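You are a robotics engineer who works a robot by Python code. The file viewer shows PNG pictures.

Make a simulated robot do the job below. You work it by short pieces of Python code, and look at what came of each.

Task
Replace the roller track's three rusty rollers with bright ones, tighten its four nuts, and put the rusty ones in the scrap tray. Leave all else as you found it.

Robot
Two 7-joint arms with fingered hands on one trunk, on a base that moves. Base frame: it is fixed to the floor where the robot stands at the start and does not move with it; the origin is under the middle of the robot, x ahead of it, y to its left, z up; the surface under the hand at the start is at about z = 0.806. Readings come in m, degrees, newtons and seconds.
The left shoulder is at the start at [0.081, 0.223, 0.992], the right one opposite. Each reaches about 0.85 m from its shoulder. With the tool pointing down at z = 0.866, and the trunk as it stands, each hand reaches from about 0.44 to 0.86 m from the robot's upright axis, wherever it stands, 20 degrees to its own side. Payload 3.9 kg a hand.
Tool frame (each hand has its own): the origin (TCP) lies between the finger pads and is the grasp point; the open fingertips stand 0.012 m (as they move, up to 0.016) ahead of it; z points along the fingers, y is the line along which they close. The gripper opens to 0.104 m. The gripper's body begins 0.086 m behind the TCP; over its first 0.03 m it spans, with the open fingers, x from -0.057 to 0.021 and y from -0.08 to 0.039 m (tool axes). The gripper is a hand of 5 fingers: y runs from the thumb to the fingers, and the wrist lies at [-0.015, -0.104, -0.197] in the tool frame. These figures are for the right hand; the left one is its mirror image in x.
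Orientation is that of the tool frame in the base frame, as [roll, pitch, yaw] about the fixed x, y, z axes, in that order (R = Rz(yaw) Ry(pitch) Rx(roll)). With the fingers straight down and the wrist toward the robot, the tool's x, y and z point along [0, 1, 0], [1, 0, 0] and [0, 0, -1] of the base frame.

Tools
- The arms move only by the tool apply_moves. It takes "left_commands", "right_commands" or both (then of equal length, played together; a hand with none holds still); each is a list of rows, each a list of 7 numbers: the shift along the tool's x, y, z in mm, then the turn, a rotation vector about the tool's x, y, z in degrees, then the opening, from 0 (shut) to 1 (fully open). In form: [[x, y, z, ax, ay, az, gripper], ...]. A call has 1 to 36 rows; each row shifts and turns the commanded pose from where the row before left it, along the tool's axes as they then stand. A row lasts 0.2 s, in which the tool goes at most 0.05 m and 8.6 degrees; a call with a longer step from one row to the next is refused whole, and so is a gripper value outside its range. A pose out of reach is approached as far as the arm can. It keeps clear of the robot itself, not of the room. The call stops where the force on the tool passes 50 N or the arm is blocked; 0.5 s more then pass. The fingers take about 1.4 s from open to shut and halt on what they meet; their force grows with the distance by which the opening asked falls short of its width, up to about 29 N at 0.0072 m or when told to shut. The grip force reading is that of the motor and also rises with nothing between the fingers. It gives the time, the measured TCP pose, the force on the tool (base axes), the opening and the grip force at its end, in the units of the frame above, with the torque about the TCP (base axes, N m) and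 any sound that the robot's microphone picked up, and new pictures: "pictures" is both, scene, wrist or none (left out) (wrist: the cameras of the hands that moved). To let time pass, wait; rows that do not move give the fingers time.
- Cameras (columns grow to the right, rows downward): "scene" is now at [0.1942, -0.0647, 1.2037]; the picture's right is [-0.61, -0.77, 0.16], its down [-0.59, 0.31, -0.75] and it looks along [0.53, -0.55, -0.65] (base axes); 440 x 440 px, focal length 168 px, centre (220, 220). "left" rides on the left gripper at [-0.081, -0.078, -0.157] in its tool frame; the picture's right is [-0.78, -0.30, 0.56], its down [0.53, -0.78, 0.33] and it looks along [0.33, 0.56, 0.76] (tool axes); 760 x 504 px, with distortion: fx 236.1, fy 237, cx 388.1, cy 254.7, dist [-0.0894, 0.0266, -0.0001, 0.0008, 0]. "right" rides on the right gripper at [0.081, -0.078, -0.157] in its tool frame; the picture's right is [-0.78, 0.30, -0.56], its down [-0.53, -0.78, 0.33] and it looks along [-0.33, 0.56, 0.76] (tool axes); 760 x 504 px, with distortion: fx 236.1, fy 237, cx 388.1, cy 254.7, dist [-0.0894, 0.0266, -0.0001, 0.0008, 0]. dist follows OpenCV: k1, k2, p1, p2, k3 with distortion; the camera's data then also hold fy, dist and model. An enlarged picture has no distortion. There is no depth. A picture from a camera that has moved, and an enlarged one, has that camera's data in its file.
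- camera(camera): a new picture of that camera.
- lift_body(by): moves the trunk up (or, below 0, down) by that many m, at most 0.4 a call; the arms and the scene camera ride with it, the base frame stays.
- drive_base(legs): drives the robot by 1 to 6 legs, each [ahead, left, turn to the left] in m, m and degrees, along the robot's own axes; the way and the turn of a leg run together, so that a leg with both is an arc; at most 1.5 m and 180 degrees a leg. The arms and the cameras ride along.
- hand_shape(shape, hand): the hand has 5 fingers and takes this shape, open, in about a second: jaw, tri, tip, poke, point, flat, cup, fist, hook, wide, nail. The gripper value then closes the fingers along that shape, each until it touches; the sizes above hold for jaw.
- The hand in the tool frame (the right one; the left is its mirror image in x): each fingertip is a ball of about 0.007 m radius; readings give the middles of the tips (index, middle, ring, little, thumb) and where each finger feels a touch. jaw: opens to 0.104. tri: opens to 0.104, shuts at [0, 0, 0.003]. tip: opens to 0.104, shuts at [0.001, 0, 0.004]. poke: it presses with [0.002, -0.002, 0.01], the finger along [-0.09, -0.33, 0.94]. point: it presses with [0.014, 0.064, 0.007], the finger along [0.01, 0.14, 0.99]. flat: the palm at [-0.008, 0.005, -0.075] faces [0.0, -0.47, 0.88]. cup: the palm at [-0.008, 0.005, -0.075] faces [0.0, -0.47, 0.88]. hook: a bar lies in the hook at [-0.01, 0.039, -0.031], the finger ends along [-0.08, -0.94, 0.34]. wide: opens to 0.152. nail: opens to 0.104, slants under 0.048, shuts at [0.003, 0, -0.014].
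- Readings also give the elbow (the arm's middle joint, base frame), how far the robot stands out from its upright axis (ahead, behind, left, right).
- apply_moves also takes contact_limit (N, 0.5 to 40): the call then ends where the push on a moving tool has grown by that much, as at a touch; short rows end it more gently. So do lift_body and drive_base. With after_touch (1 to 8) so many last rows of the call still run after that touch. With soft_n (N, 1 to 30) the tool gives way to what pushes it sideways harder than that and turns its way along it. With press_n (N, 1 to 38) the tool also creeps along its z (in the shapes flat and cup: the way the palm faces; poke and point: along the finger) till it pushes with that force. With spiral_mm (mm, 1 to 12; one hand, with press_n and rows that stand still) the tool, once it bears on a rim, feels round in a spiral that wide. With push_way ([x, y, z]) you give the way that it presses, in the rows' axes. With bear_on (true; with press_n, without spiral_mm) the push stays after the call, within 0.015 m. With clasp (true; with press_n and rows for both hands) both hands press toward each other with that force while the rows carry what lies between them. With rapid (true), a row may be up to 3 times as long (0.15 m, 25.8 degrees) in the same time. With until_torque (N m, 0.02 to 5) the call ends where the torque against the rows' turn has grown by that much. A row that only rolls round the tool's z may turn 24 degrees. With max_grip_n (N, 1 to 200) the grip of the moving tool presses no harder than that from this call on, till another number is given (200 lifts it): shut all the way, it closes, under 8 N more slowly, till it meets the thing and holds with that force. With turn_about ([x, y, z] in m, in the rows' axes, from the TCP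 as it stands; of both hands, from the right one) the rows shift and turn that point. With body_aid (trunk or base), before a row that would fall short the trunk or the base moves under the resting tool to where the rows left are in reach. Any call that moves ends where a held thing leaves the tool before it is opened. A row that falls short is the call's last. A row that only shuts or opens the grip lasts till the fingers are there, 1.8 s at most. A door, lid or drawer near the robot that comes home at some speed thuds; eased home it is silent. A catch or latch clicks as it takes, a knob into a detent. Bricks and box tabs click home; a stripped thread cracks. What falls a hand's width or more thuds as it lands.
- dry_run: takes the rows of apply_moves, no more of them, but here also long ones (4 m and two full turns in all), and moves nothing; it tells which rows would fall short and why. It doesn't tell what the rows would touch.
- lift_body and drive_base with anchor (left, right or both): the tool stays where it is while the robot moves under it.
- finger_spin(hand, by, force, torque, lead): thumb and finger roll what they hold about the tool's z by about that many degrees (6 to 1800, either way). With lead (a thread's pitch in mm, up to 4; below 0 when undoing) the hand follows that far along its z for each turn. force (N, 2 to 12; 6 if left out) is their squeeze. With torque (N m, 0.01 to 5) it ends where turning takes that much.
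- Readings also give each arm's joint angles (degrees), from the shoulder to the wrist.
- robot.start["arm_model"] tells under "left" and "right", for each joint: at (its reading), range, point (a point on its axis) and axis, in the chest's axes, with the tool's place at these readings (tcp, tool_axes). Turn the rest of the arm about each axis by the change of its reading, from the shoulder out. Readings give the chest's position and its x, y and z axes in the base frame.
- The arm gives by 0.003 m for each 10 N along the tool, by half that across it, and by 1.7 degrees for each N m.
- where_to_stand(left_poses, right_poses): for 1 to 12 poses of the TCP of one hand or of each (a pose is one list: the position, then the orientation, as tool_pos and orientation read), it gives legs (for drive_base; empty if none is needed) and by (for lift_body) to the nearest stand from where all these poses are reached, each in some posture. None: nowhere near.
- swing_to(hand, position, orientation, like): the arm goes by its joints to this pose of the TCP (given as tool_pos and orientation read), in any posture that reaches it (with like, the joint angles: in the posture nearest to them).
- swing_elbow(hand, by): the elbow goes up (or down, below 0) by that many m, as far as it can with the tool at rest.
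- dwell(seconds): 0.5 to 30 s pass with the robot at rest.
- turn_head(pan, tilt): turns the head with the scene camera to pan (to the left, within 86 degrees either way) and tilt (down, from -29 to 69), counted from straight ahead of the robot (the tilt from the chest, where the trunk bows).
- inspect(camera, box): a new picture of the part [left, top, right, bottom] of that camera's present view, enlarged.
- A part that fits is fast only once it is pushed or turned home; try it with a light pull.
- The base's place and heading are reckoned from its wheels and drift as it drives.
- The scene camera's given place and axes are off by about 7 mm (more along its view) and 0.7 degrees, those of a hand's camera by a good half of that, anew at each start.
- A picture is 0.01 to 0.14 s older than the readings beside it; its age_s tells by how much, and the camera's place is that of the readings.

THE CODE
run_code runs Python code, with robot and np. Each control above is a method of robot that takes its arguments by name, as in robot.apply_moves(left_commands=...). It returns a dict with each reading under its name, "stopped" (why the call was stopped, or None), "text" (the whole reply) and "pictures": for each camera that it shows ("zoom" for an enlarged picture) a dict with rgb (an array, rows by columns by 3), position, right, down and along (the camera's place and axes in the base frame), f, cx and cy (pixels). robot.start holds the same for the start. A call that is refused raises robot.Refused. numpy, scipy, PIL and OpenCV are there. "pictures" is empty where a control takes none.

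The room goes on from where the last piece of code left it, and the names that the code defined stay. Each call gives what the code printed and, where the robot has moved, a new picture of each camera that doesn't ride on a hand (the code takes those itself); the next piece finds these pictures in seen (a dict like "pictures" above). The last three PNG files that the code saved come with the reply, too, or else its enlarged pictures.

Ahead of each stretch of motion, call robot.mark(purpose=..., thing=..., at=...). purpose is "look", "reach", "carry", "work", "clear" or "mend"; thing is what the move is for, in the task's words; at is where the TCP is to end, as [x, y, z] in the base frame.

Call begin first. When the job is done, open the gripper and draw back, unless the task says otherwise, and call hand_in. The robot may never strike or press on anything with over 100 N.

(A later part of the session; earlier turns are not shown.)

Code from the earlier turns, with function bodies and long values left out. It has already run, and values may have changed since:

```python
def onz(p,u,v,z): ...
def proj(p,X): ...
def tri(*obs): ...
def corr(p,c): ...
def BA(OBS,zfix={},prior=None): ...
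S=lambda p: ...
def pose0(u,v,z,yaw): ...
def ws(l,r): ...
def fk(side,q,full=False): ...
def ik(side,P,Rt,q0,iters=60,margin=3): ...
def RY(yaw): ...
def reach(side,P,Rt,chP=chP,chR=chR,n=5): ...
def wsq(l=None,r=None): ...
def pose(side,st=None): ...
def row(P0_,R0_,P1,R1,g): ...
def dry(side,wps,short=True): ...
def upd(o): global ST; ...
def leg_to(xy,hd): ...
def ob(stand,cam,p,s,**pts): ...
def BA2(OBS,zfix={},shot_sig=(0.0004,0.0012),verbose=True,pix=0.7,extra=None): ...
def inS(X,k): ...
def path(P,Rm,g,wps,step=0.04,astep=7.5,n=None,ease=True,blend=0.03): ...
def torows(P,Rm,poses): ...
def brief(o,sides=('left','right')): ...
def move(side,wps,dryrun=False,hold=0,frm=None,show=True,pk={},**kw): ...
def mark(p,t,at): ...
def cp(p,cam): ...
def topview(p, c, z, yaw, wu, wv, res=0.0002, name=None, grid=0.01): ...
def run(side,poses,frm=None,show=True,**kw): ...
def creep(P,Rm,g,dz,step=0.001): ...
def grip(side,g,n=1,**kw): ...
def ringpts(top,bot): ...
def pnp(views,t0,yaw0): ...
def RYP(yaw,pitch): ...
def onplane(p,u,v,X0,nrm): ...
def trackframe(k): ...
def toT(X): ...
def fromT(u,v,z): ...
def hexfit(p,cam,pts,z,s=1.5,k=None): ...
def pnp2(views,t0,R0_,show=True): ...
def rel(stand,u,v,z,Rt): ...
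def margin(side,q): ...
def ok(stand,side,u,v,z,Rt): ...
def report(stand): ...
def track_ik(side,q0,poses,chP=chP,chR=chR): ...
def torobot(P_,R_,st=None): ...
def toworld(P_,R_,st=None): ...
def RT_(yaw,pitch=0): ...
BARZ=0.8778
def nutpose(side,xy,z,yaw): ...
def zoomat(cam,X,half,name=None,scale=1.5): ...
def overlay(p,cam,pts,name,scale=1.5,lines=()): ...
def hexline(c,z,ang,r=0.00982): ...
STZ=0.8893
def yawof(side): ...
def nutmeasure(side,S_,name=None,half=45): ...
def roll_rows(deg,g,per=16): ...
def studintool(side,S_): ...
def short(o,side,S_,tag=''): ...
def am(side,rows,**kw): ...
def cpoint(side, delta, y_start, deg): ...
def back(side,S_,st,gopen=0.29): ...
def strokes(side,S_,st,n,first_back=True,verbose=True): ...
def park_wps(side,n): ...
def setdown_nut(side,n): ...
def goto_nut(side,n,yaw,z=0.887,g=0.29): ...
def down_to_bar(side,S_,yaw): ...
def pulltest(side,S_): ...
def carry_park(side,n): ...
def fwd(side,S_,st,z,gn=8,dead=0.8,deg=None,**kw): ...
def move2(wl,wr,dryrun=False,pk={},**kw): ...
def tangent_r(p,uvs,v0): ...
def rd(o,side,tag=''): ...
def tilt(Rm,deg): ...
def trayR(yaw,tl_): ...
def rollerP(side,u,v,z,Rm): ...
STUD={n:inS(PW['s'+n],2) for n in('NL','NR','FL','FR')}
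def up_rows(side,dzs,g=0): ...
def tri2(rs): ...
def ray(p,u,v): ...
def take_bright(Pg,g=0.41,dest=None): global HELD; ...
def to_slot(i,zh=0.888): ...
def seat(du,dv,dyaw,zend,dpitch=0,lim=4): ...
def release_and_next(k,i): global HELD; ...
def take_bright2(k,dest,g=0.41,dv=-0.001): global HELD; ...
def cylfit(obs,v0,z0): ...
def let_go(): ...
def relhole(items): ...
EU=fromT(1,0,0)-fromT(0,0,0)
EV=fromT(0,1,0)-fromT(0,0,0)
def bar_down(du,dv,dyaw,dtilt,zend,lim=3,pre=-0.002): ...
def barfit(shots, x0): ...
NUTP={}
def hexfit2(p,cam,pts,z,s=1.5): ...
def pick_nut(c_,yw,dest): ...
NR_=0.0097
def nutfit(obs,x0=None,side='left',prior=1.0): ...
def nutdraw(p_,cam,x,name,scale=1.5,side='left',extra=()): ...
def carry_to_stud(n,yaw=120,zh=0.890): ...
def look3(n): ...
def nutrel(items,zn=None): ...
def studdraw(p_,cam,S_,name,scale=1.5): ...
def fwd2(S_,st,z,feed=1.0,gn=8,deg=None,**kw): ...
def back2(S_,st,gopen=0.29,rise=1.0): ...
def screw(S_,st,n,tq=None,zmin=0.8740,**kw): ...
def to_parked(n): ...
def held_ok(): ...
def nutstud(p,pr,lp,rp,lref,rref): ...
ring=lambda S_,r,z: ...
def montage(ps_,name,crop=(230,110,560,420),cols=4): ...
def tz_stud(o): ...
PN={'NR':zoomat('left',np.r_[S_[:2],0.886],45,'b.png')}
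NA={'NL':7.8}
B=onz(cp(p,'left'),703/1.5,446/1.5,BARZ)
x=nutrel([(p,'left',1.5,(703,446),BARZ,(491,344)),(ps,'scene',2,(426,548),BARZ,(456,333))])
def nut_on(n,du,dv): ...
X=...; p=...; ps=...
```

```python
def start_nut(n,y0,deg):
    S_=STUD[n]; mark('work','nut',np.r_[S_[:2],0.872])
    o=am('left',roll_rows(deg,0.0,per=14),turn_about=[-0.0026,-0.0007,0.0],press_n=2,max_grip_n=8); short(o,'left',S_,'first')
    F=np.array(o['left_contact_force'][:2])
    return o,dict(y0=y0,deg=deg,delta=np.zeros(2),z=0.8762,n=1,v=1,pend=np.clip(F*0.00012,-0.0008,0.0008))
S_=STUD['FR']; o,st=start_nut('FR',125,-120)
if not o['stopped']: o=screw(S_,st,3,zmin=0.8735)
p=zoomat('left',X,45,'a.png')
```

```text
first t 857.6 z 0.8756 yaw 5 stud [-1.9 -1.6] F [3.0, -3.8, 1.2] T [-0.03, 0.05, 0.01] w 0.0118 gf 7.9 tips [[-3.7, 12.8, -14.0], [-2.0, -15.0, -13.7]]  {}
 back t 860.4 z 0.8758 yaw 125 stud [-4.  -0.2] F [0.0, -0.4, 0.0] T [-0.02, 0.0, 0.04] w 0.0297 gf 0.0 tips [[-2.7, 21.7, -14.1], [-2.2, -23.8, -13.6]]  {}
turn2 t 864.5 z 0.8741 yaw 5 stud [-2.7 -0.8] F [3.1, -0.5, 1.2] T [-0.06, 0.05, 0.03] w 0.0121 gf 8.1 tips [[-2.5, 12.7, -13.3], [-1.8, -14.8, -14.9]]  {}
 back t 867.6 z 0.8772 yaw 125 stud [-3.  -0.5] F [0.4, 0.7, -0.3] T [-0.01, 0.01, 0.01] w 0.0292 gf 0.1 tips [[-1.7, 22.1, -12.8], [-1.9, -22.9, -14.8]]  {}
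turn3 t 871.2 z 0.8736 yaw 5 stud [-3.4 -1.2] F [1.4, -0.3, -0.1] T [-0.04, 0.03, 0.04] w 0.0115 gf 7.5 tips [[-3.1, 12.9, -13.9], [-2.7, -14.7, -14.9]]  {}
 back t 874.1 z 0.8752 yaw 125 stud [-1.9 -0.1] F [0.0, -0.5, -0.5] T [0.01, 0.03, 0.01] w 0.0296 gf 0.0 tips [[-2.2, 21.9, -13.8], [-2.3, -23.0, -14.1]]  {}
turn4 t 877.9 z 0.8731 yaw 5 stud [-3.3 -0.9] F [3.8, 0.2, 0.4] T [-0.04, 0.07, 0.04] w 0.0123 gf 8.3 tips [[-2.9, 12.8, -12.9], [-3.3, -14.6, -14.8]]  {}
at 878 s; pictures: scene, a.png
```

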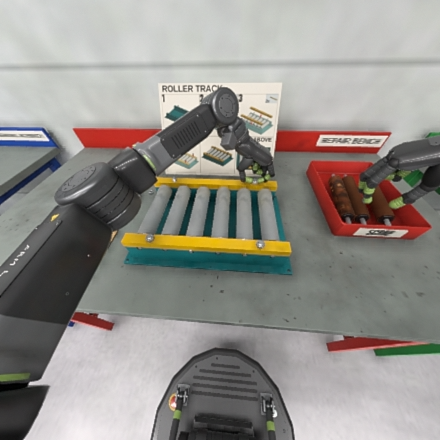

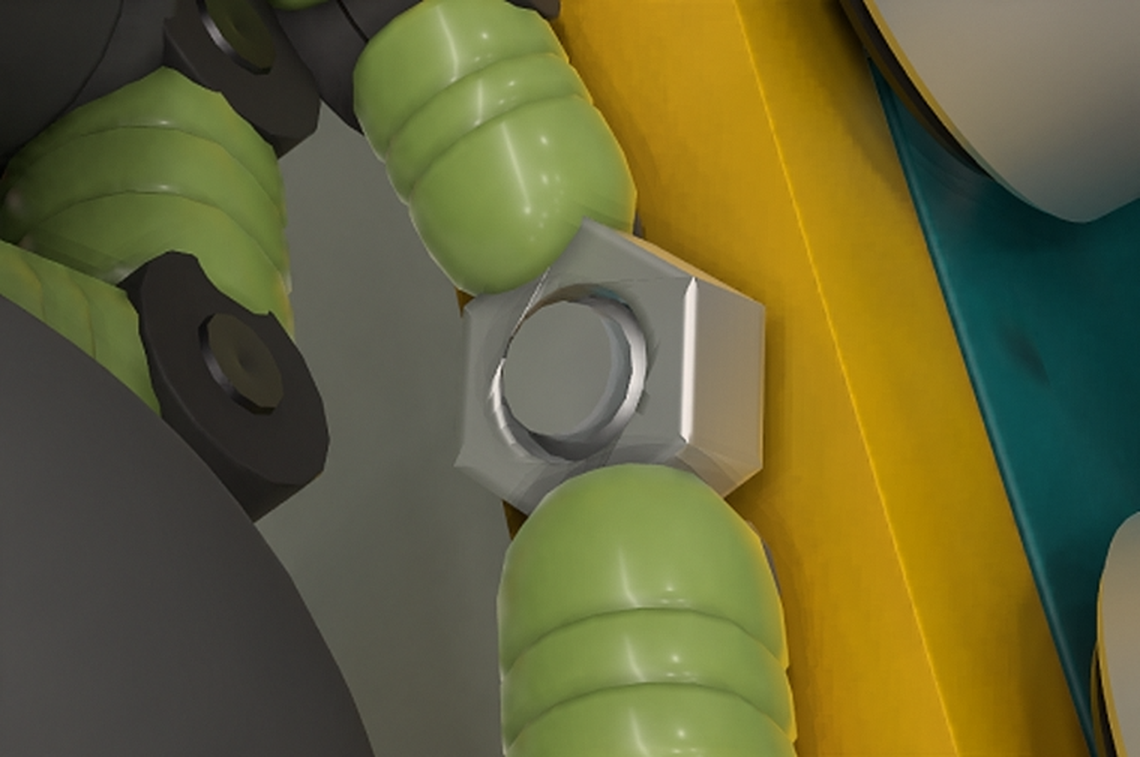

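```python
o=screw(S_,st,3,zmin=0.8742,feed=0.5)
if not o['stopped']: o=screw(S_,st,2,tq=0.11,zmin=0.8740,gn=11,feed=0.5)
def snug(n,y0,zg=0.8732):
    S_=STUD[n]; st2=dict(st,y0=y0,deg=-120,delta=np.zeros(2))
    o=back2(S_,st2,rise=float(np.clip((0.8742-pose('left')[0][2])*1000,0,2))); short(o,'left',S_,'back')
    if o['stopped']: return o
    d=studintool('left',S_)-np.array([-2.8,-0.6]); d=np.clip(0.6*d,-1.2,1.2); dz=float(np.clip((pose('left')[0][2]-zg)*1000,-1,2))
    o=am('left',[[d[0],d[1],dz,0,0,0,0.2],[0,0,0,0,0,0,0.0]]+[[0,0,0,0,0,6,0]]*12,max_grip_n=14,turn_about=[-0.003,-0.0005,0],until_torque=0.1); short(o,'left',S_,'Tz %.3f'%tz_stud(o)); return o
if not o['stopped']: o=snug('FR',95-30)
p=zoomat('left',X,45,'a.png')
```

```text
back t 880.9 z 0.8762 yaw 125 stud [-3.2 -0.7] F [-0.6, -0.6, -0.5] T [-0.02, 0.0, 0.0] w 0.0294 gf 0.0 tips [[-1.7, 22.8, -13.9], [-1.5, -22.6, -15.6]]  {}
turn5 t 884.4 z 0.8728 yaw 5 stud [-3.6 -0.6] F [2.5, 0.0, 0.6] T [-0.02, 0.04, 0.03] w 0.0109 gf 8.3 tips [[-3.2, 12.1, -13.1], [-3.1, -14.8, -15.1]]  {}
 back t 887.5 z 0.8724 yaw 125 stud [-4.1  0.1] F [0.0, -0.4, -0.3] T [-0.02, 0.04, 0.02] w 0.0297 gf 0.0 tips [[-2.1, 21.4, -13.0], [-1.1, -23.1, -14.5]]  {}
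turn6 t 891.8 z 0.8757 yaw 5 stud [-5.3 -0.5] F [-1.1, -1.8, 0.4] T [0.05, -0.02, -0.01] w 0.0112 gf 7.7 tips [[-2.8, 13.2, -13.5], [-3.3, -15.1, -15.6]]  {}
 back t 895.4 z 0.8734 yaw 125 stud [-4.3  0.5] F [0.5, 0.4, 0.7] T [0.01, 0.05, 0.0] w 0.0307 gf 0.0 tips [[-1.8, 23.1, -13.8], [-2.0, -23.7, -15.0]]  {}
turn7 t 898.6 z 0.8748 yaw 5 stud [-4.  -1.9] F [-2.3, 2.7, 1.4] T [0.03, -0.02, -0.01] w 0.0111 gf 8.1 tips [[-2.4, 12.7, -13.2], [-3.4, -14.8, -15.7]]  {}
 back t 901.8 z 0.8736 yaw 125 stud [-2.6 -0.2] F [-0.5, 0.0, 0.3] T [-0.02, 0.02, -0.01] w 0.0307 gf 0.0 tips [[-1.8, 21.7, -13.8], [-2.1, -22.2, -14.9]]  {}
turn8 t 905.7 z 0.8726 yaw 5 stud [-3.5 -0.9] F [-1.3, 0.1, 2.6] T [-0.02, 0.02, 0.03] w 0.0117 gf 11.1 tips [[-3.6, 13.0, -13.3], [-2.4, -15.3, -14.9]]  {}
 back t 908.7 z 0.8742 yaw 125 stud [-2.7  0.1] F [-0.6, -1.0, -0.2] T [0.03, -0.01, 0.01] w 0.031 gf 0.0 tips [[-2.5, 22.0, -14.9], [-1.4, -24.2, -15.3]]  {}
turn9 t 912.5 z 0.8724 yaw 5 stud [-3.3 -2.2] F [-0.6, 2.8, -0.3] T [-0.03, 0.0, -0.02] w 0.0116 gf 10.9 tips [[-3.6, 11.6, -13.1], [-3.1, -15.3, -15.4]]  {}
back t 914.9 z 0.8735 yaw 65 stud [-3.9 -0.5] F [0.1, -0.5, -0.5] T [-0.02, -0.02, 0.04] w 0.0304 gf 0.0 tips [[-1.8, 22.4, -14.4], [-2.0, -23.4, -15.3]]  {}
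Tz 0.088 t 918.9 z 0.8735 yaw 17 stud [-3.4 -1.9] F [-1.0, 2.3, 1.2] T [-0.03, -0.02, 0.08] w 0.0091 gf 14.2 tips [[-3.0, 12.2, -13.3], [-4.8, -15.6, -13.8]] stopped in row 11 (left hand): the torque grew by the amount asked; the commanded pose is now the measured one {}
at 919 s; pictures: scene, a.png
```

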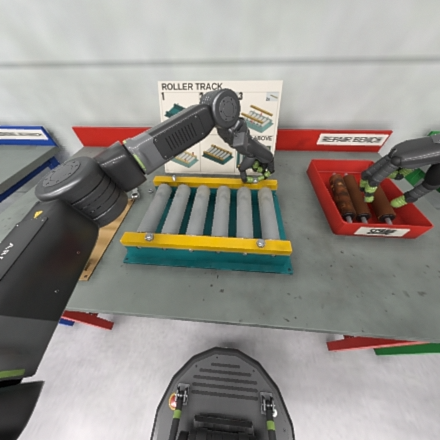

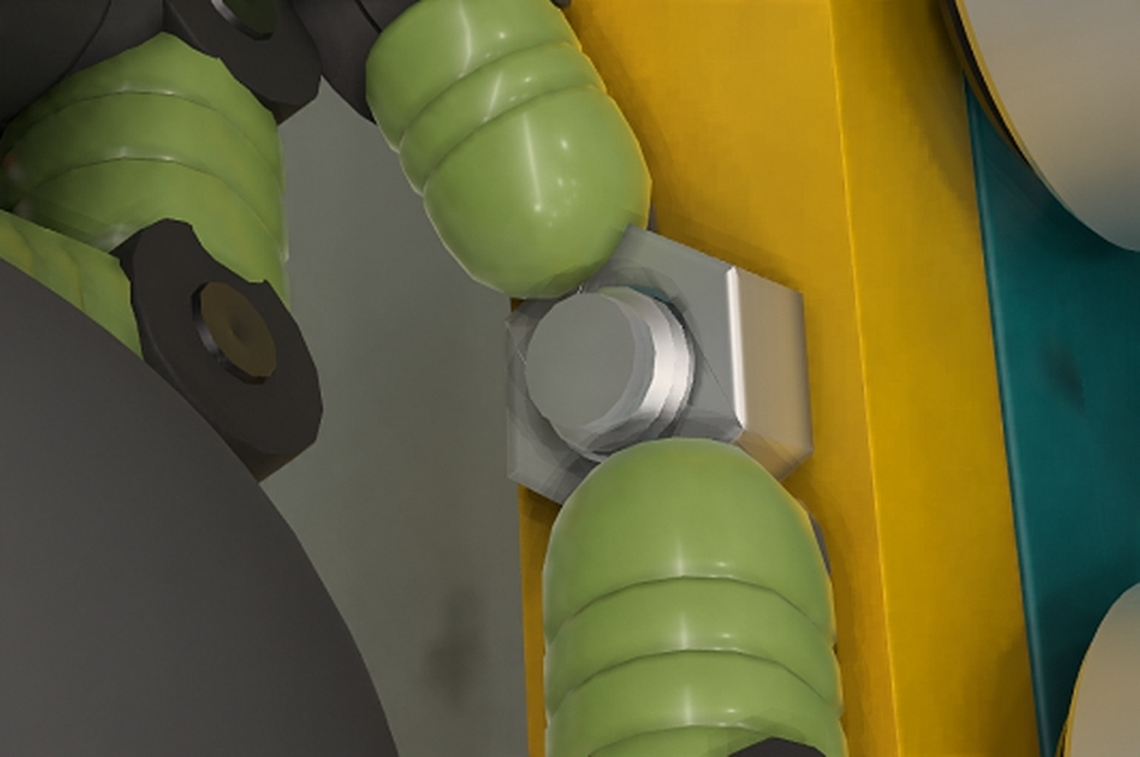

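```python
mark('clear','nut',np.r_[S_[:2],0.905])
o=am('left',[[0,0,-1.0,0,0,0,0.29]]); short(o,'left',S_,'open')
PN['FR']=zoomat('left',np.r_[S_[:2],0.886],45,'b.png')
NUTP['FL']=(fromT(0.135,0.2338,0.808),NUTP['FL'][1])
p,yw=to_parked('FL')
```

```text
open t 920.5 z 0.8755 yaw 17 stud [-2.7 -1.4] F [-0.1, -0.1, 0.2] T [-0.01, 0.0, -0.04] w 0.0304 gf 0.0 tips [[-1.3, 23.4, -12.9], [-2.0, -23.3, -15.0]]  {}
over t 925.4 z 0.8138 yaw 93 stud [-4.7 -0.5] F [0.2, 0.7, -0.2] T [0.0, 0.01, 0.0] w 0.0295 gf 0.1 tips [[-1.4, 21.9, -13.1], [-2.0, -23.3, -15.0]]  {}
at 925 s; pictures: scene, b.png, a.png
```

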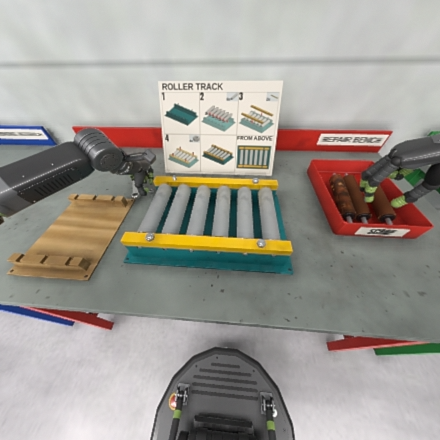

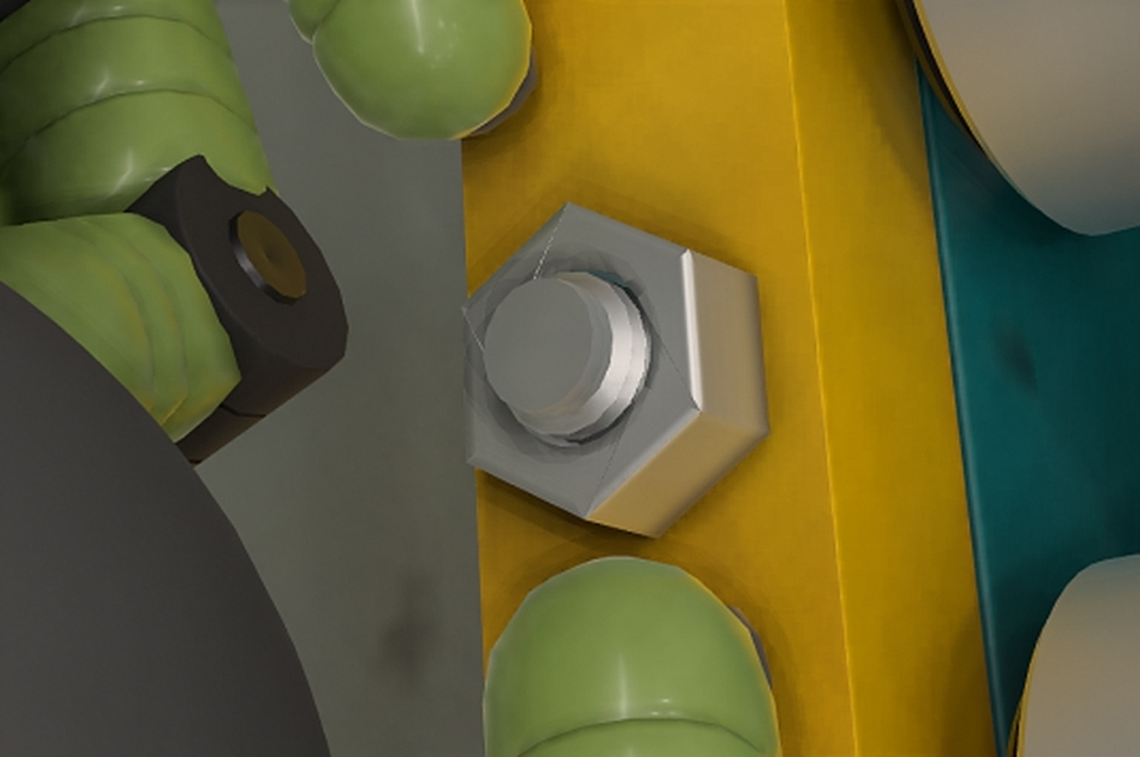

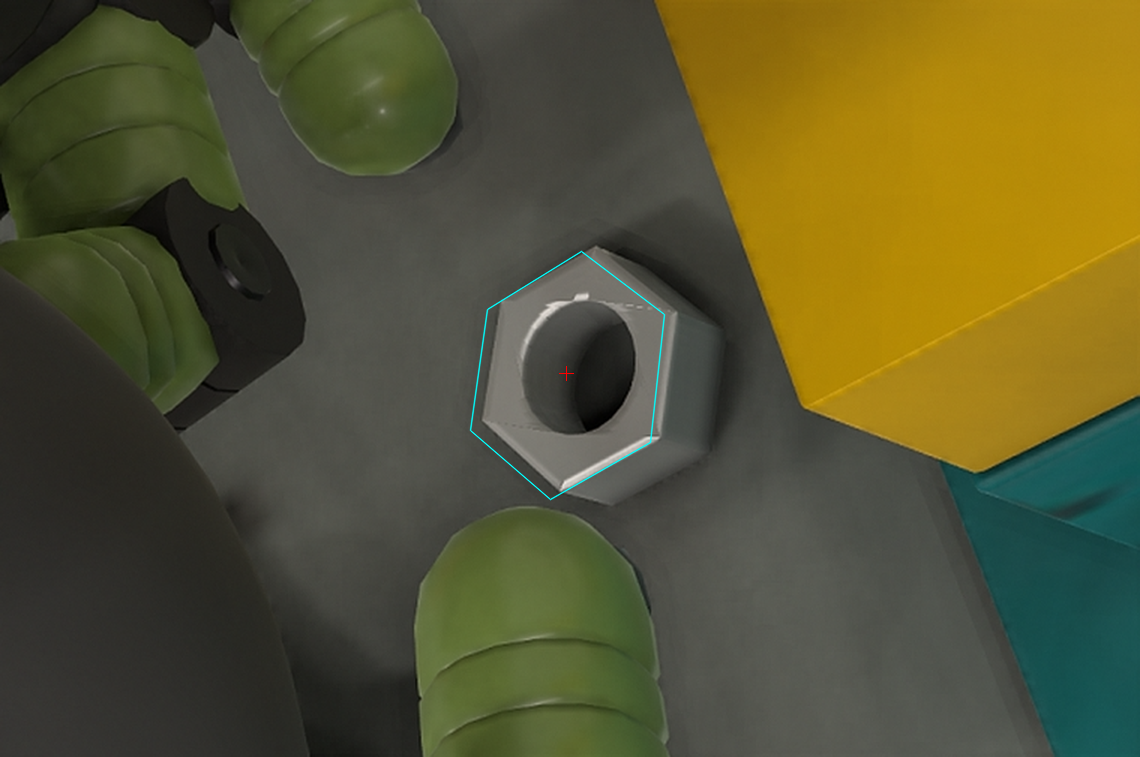

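```python
c_,r_,a_=hexfit2(PN['FR'],'left',[(568,203),(691,250),(701,409),(588,517),(469,462),(463,308)],0.886); NA['FR']=a_; print('FR angle',a_,r_,toT(c_))
c_=onz(cp(p,'left'),579/1.5,367/1.5,0.808); print(toT(c_))
pick_nut(c_,yw,np.r_[STUD['FL'][:2],0.876])
print(dry('left',[(nutpose('left',STUD['FL'],0.91,125))]+[nutpose('left',STUD['FL'],0.875,y) for y in np.linspace(125,5,5)])[:150].split('\n')[0])
if held_ok():
    o=carry_to_stud('FL',yaw=125); X=np.r_[STUD['FL'][:2],0.892]
    p=zoomat('left',X,45,'a.png'); pr=zoomat('right',X,20,'r.png'); ps=zoomat('scene',X,15,'c.png')
```

```text
FR angle 29.959501409559024 9.685199100773085 [ 0.1093 -0.1244  0.886 ]
[0.135  0.2325 0.808 ]
touch t 928.1 z 0.7941 yaw 92 stud [-0.3 -1.1] F [-0.6, -0.3, -0.2] T [0.02, -0.01, 0.0] w 0.0292 gf 0.1 tips [[-2.6, 22.3, -13.9], [-2.0, -22.4, -15.2]] stopped in row 11 (left hand): the force on the tool changed by as much as was asked; the commanded pose now lies on the row's line, as far along as the tool got {}
shut t 930.3 z 0.7936 yaw 92 stud [-0.6 -0.9] F [0.6, -1.3, 1.9] T [-0.02, -0.05, 0.0] w 0.0128 gf 7.2 tips [[-3.0, 12.8, -13.9], [-3.0, -15.2, -15.6]]  {}
up t 931.4 z 0.8122 yaw 92 stud [-1.1 -0. ] F [-0.1, -0.2, -0.1] T [-0.01, 0.03, 0.0] w 0.0121 gf 6.7 tips [[-2.8, 13.0, -12.4], [-3.0, -15.2, -15.6]]  {}
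every row is in reach
hover t 934.6 z 0.8899 yaw 125 stud [-2.5  0.1] F [-1.0, -0.6, -0.3] T [0.0, 0.04, 0.02] w 0.0121 gf 7.4 tips [[-2.8, 13.0, -12.4], [-3.0, -15.2, -15.6]]  {}
at 935 s; pictures: scene, a.png, r.png, c.png
```

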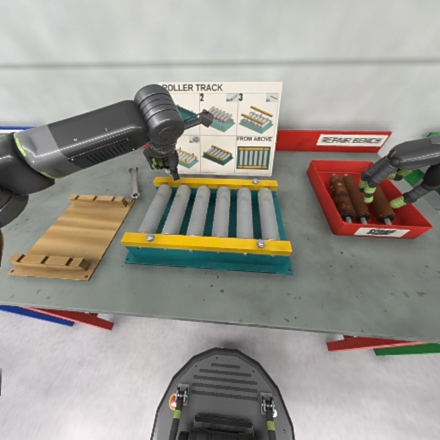

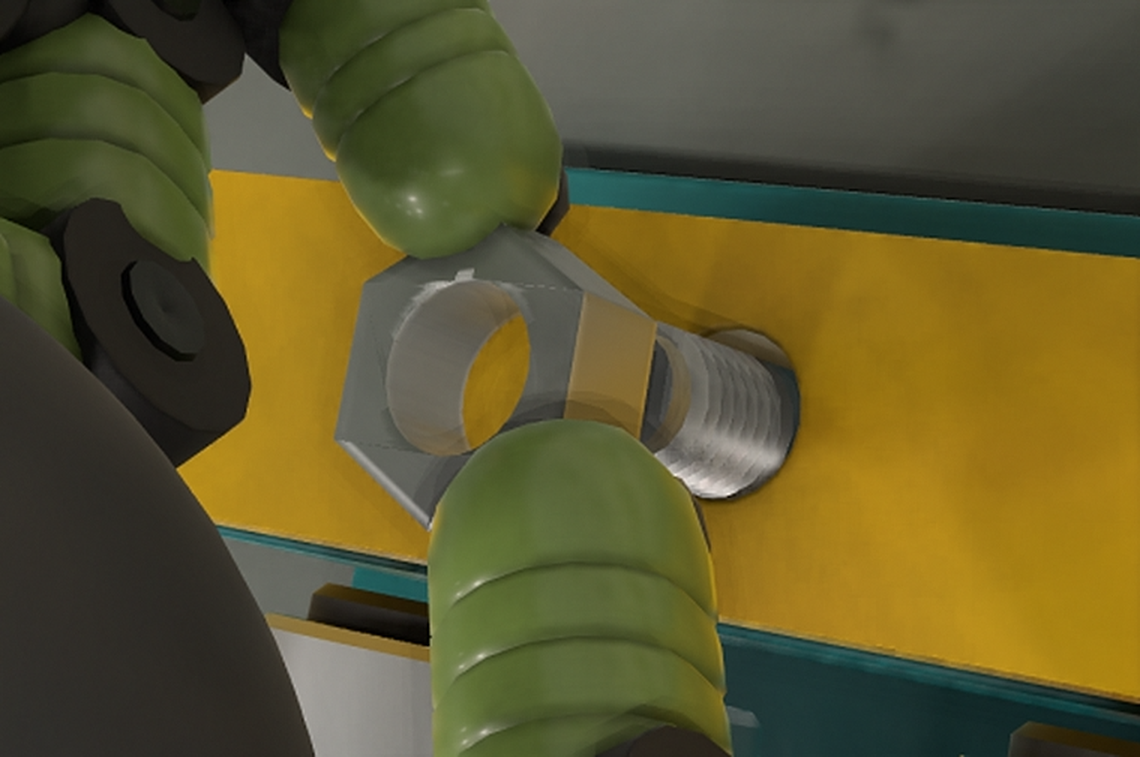

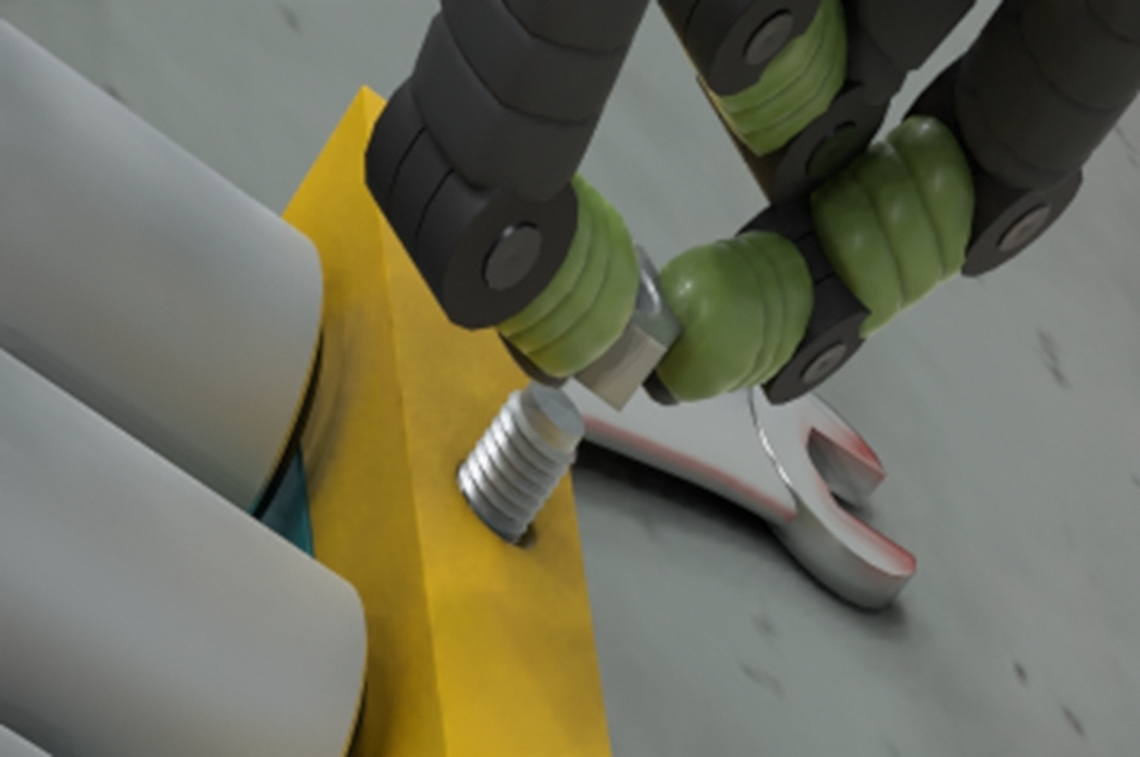

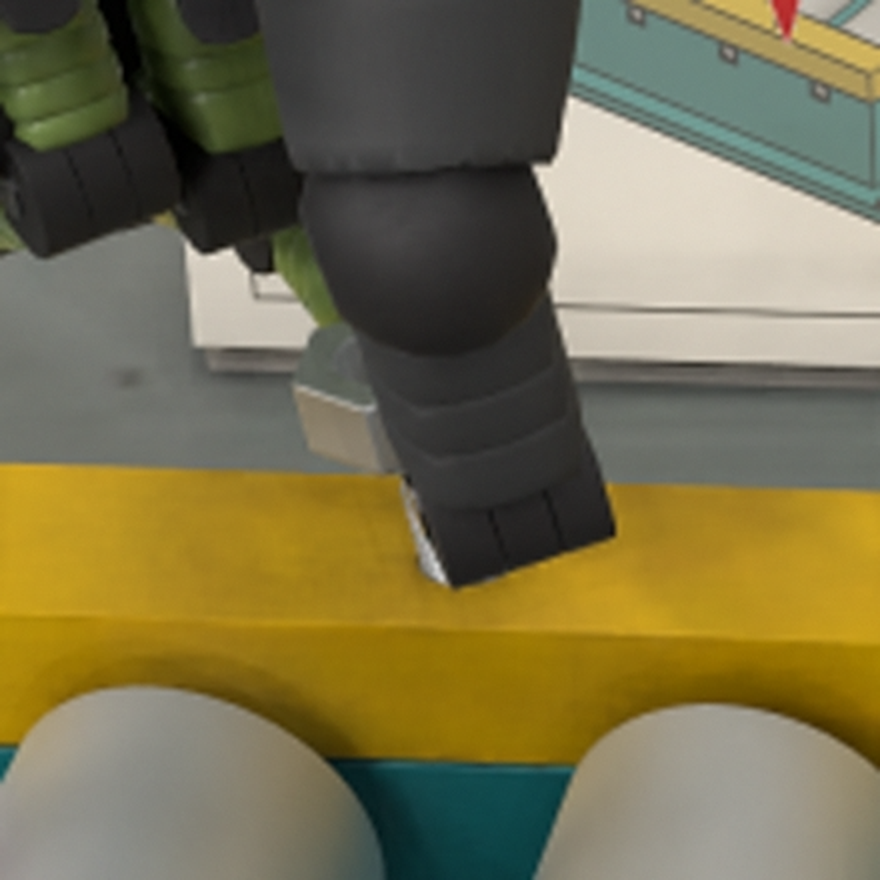

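```python
x=nutrel([(p,'left',1.5,(714,421),BARZ,(459,368))])
P,Rm=pose('left'); c=cp(pr,'right'); zn=P[2]+0.0140
B=onz(c,553/1.5,416/1.5,STZ)
for dz in(-0.001,0,0.001):
    K=onz(c,668/1.5,348/1.5,zn+dz)+Rm[:,0]*NR_; K2=onz(cp(p,'left'),459/1.5,368/1.5,zn+dz)-onz(cp(p,'left'),714/1.5,421/1.5,BARZ)
    print(dz,((toT(K)-toT(B))*1000).round(2)[:2],(toT(fromT(0,0,0)+K2)*1000).round(2)[:2])
studdraw(p,'left',onz(cp(p,'left'),714/1.5,421/1.5,BARZ),'a.png')
```

```text
left stud [0.1095 0.122  0.8778] nut-stud [-1.54  1.39] per mm z [-0.1  -0.78]
  du,dv,dz [-1.54  1.39  0.  ]
-0.001 [-0.39  5.18] [-1.41  2.4 ]
0 [-1.58  2.75] [-1.51  1.62]
0.001 [-2.76  0.32] [-1.61  0.84]
at 935 s; pictures: a.png
```

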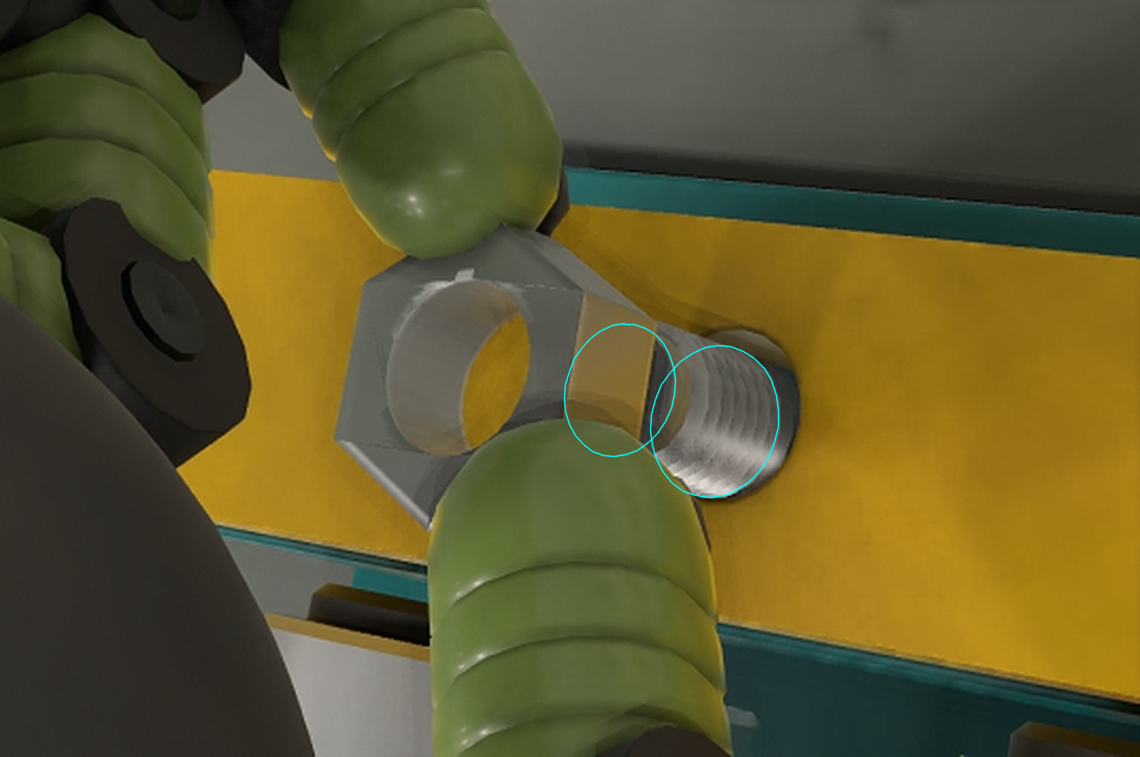

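```python
o=nut_on('FL',1.6,-1.5); X=np.r_[STUD['FL'][:2],0.888]
p=zoomat('left',X,45,'a.png'); pr=zoomat('right',X,20,'r.png')
```

```text
on t 937.8 z 0.8756 yaw 125 stud [ 0.1 -1.9] F [0.7, -1.1, 0.8] T [0.04, -0.04, 0.03] w 0.0119 gf 6.7 tips [[-4.3, 12.4, -13.7], [-3.0, -15.2, -15.6]] stopped in row 14 (left hand): the force on the tool changed by as much as was asked; the commanded pose now lies on the row's line, as far along as the tool got {}
left over [1.56 0.52]
at 938 s; pictures: scene, a.png, r.png
```

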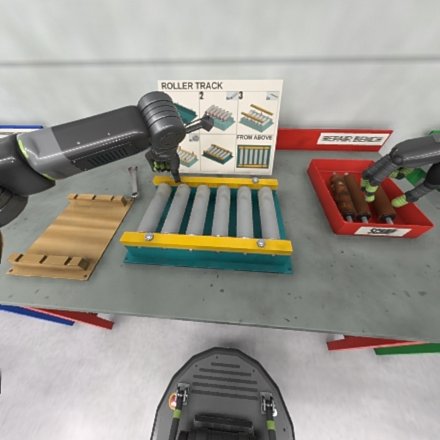

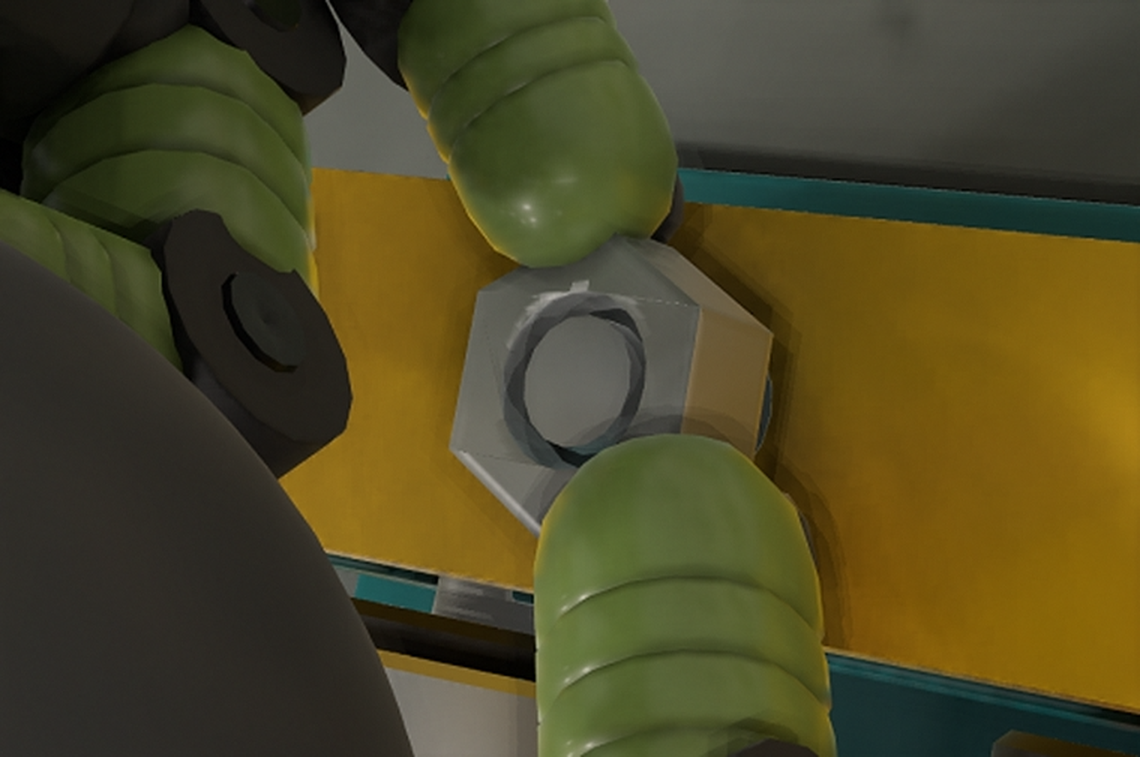

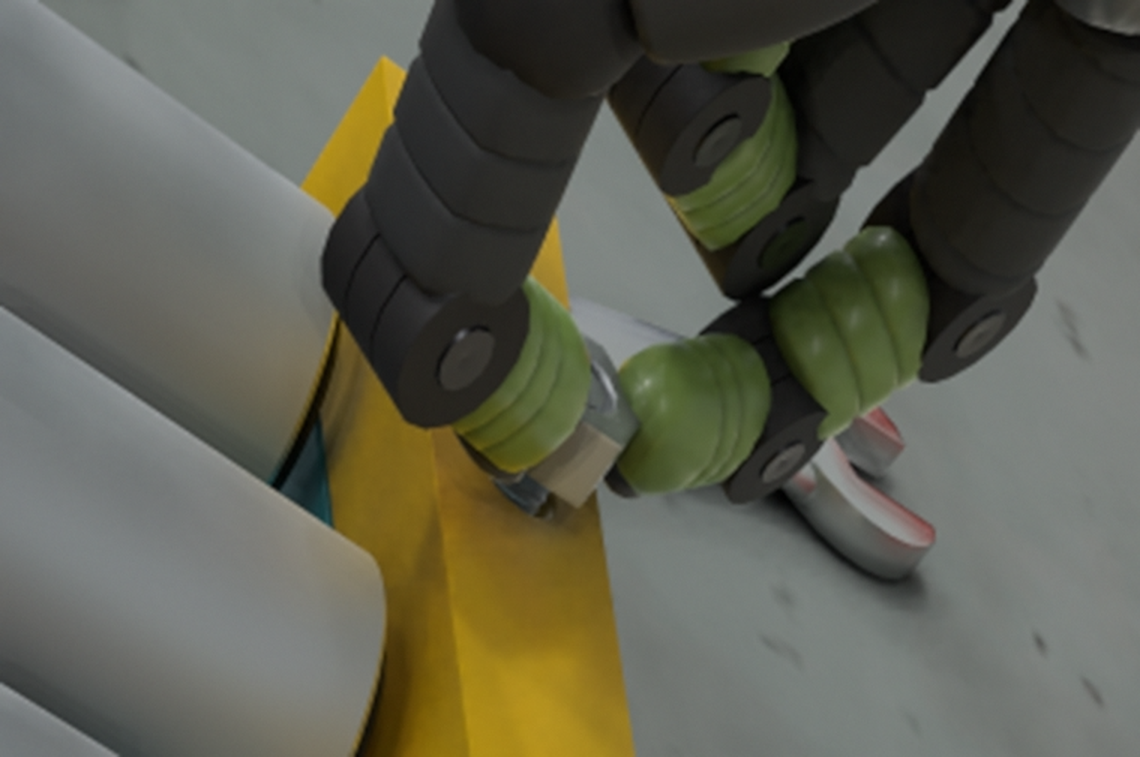

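```python
S_=STUD['FL']; o,st=start_nut('FL',125,-120); st['bias']=np.array([1.0,-0.5])
if not o['stopped']: o=screw(S_,st,3,zmin=0.8742,feed=0.5)
p=zoomat('left',X,45,'a.png')
```

```text
first t 940.4 z 0.875 yaw 5 stud [-3.6 -1.4] F [-3.4, -1.9, 1.8] T [0.01, -0.08, 0.01] w 0.0119 gf 7.9 tips [[-4.3, 12.4, -13.7], [-3.0, -15.9, -15.1]]  {}
 back t 943.5 z 0.8762 yaw 125 stud [-1.6 -2.1] F [-0.6, 0.3, 0.1] T [0.01, -0.02, 0.02] w 0.0313 gf 0.1 tips [[-1.5, 22.2, -14.2], [-1.5, -22.4, -15.2]]  {}
turn2 t 947.5 z 0.8767 yaw 5 stud [-4.2 -1.8] F [-2.1, 2.3, 2.0] T [-0.04, -0.03, 0.01] w 0.011 gf 8.2 tips [[-3.0, 11.9, -13.6], [-2.6, -14.9, -14.4]]  {}
 back t 950.8 z 0.8734 yaw 125 stud [-1.3  0.7] F [0.4, 0.7, 0.0] T [0.01, 0.0, 0.0] w 0.0314 gf 0.0 tips [[-3.0, 22.7, -14.1], [-2.3, -24.0, -15.1]]  {}
turn3 t 954.3 z 0.876 yaw 5 stud [-3.8 -1. ] F [-2.9, 1.6, 1.8] T [0.0, -0.03, 0.04] w 0.0118 gf 8.0 tips [[-3.4, 11.9, -13.2], [-3.7, -15.1, -14.5]]  {}
 back t 957.4 z 0.8744 yaw 126 stud [-2.1 -2.2] F [-0.4, -0.3, 0.3] T [0.0, 0.01, 0.02] w 0.0296 gf 0.0 tips [[-2.1, 22.6, -13.1], [-1.7, -22.5, -15.1]]  {}
turn4 t 961.5 z 0.8739 yaw 5 stud [-3.6 -1.7] F [-2.7, 1.7, 2.3] T [-0.01, -0.04, 0.02] w 0.0112 gf 7.7 tips [[-2.7, 11.7, -12.2], [-3.0, -14.6, -15.2]]  {}
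at 961 s; pictures: scene, a.png
```

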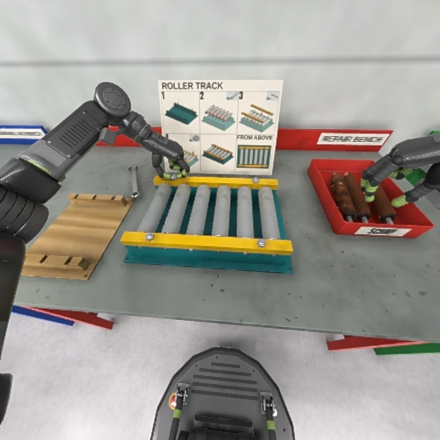

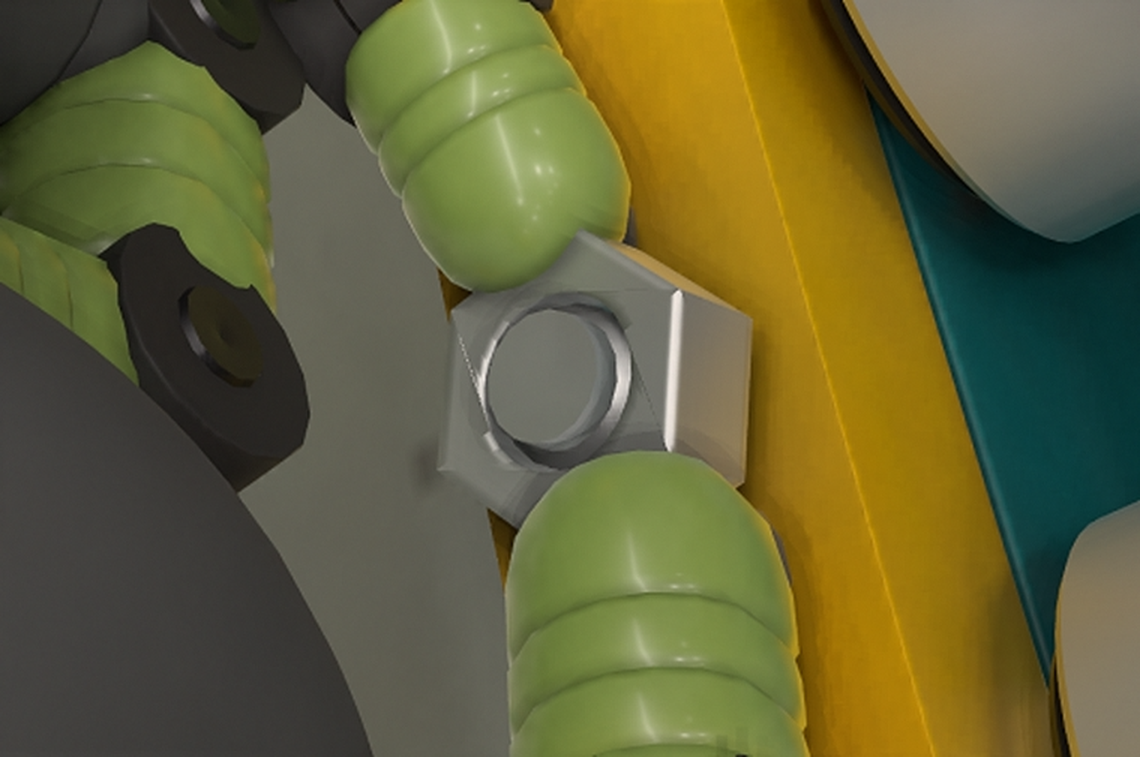

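```python
o=screw(S_,st,3,zmin=0.8740,feed=0.7)
if not o['stopped']: o=screw(S_,st,2,tq=0.11,zmin=0.8738,gn=11,feed=0.7)
if not o['stopped']: o=snug('FL',65)
p=zoomat('left',X,45,'a.png')
```

```text
back t 964.4 z 0.8744 yaw 125 stud [-0.4 -0.7] F [-1.3, -0.1, 0.7] T [-0.04, 0.02, 0.01] w 0.0306 gf 0.0 tips [[-2.1, 22.7, -13.3], [-1.8, -22.7, -14.9]]  {}
turn5 t 968.5 z 0.8743 yaw 5 stud [-1.7 -0.1] F [0.7, 1.5, 0.9] T [-0.01, 0.01, 0.0] w 0.0116 gf 8.6 tips [[-3.2, 12.8, -13.0], [-2.9, -15.7, -14.7]]  {}
 back t 971.4 z 0.8734 yaw 125 stud [-1.6  0.3] F [-1.0, 0.7, 0.5] T [0.0, -0.02, -0.01] w 0.0307 gf 0.0 tips [[-1.9, 21.9, -14.1], [-2.3, -22.8, -15.4]]  {}
turn6 t 975.6 z 0.874 yaw 5 stud [-2.7 -1.1] F [-1.6, -1.0, 2.1] T [0.03, 0.01, 0.02] w 0.012 gf 8.1 tips [[-2.8, 13.2, -13.3], [-3.5, -15.1, -15.2]]  {}
 back t 978.7 z 0.8744 yaw 125 stud [-2. -0.] F [0.0, 0.3, 1.0] T [0.01, 0.0, 0.02] w 0.0302 gf 0.2 tips [[-1.5, 22.6, -14.3], [-1.8, -23.5, -15.1]]  {}
turn7 t 982.7 z 0.8731 yaw 5 stud [-3.7 -0.9] F [-2.0, -2.5, -0.3] T [0.0, -0.02, 0.01] w 0.011 gf 8.6 tips [[-3.8, 11.7, -12.5], [-3.6, -15.0, -14.6]]  {}
 back t 985.7 z 0.8731 yaw 125 stud [-3.8 -3. ] F [0.2, -0.6, 0.1] T [0.0, -0.04, 0.0] w 0.0309 gf 0.0 tips [[-1.7, 22.8, -14.1], [-1.9, -23.7, -14.7]]  {}
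turn8 t 989.2 z 0.8748 yaw 5 stud [-1.6 -1.3] F [-1.2, 2.1, 2.9] T [0.05, 0.02, 0.0] w 0.0114 gf 10.5 tips [[-2.7, 12.8, -13.0], [-3.7, -15.6, -15.0]]  {}
 back t 992.6 z 0.873 yaw 125 stud [-2.1 -1.4] F [1.0, -0.1, -0.8] T [-0.01, 0.02, 0.0] w 0.0297 gf 0.1 tips [[-2.0, 21.6, -13.2], [-1.9, -23.0, -15.4]]  {}
turn9 t 996.3 z 0.8734 yaw 5 stud [-2.8 -1.8] F [-2.8, 1.8, 1.9] T [0.02, -0.03, 0.03] w 0.0118 gf 11.3 tips [[-3.8, 12.7, -14.4], [-4.4, -14.6, -14.6]]  {}
back t 998.9 z 0.8722 yaw 65 stud [-2.8 -0.3] F [-0.1, -0.8, 0.3] T [-0.03, 0.01, 0.03] w 0.0301 gf 0.1 tips [[-1.8, 22.6, -14.1], [-2.3, -23.1, -15.7]]  {}
Tz 0.123 t 1002.3 z 0.875 yaw 16 stud [-2.1 -0.7] F [-0.1, 1.0, 1.2] T [-0.01, 0.02, 0.12] w 0.0111 gf 13.9 tips [[-2.7, 12.2, -13.5], [-4.1, -14.2, -14.6]] stopped in row 11 (left hand): the torque grew by the amount asked; the commanded pose is now the measured one {}
at 1002 s; pictures: scene, a.png
```

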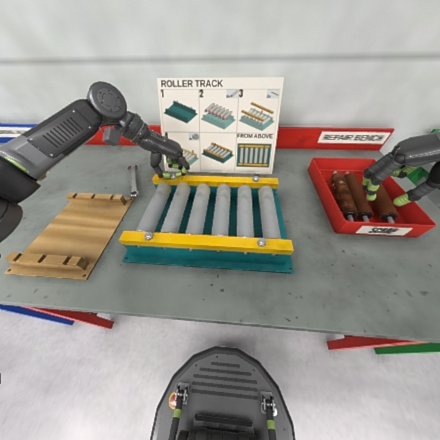

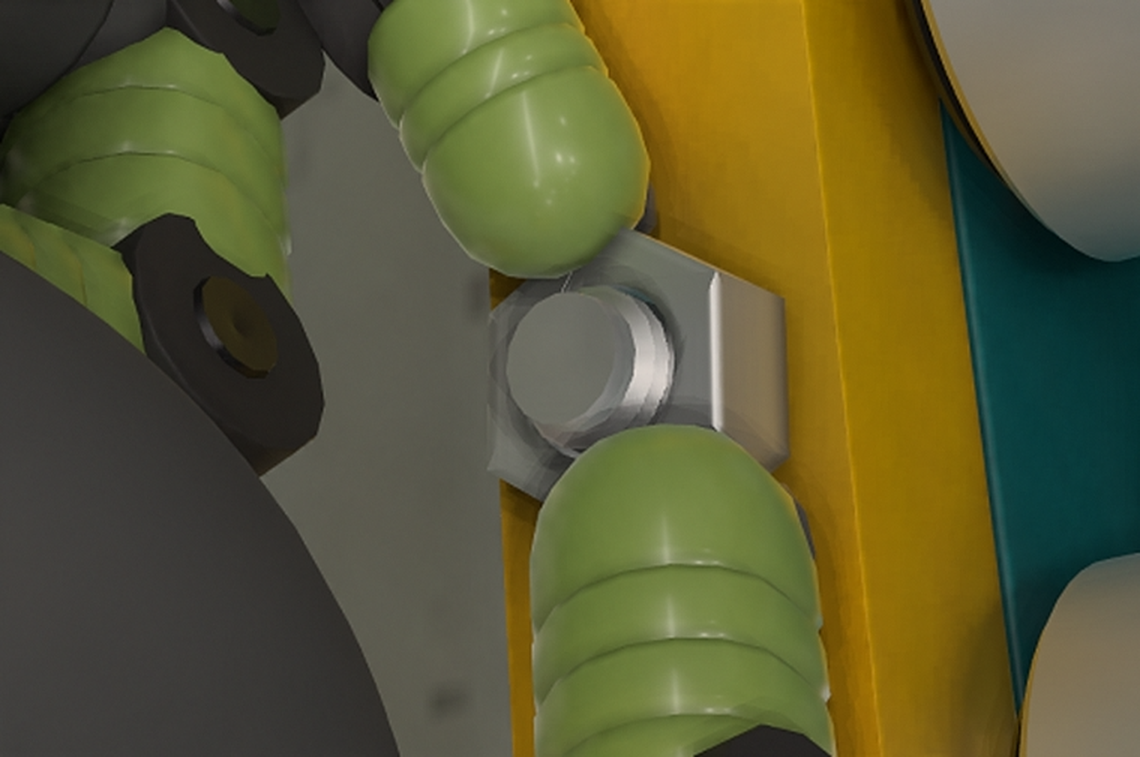

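```python
mark('clear','nut',np.r_[S_[:2],0.905])
o=am('left',[[0,0,-1.0,0,0,0,0.29]]); short(o,'left',S_,'open')
PN['FL']=zoomat('left',np.r_[S_[:2],0.886],45,'b.png')
ps=zoomat('scene',fromT(0.19,0.32,0.805),26,'c.png')
pr=zoomat('right',fromT(0.19,0.32,0.805),30,'r.png')
```

```text
open t 1003.0 z 0.8762 yaw 16 stud [-2.2 -2.6] F [0.2, -0.4, -0.4] T [0.01, 0.02, 0.03] w 0.0153 gf 0.0 tips [[-2.7, 14.6, -12.6], [-3.6, -18.8, -13.9]]  {}
at 1003 s; pictures: scene, b.png, c.png, r.png
```

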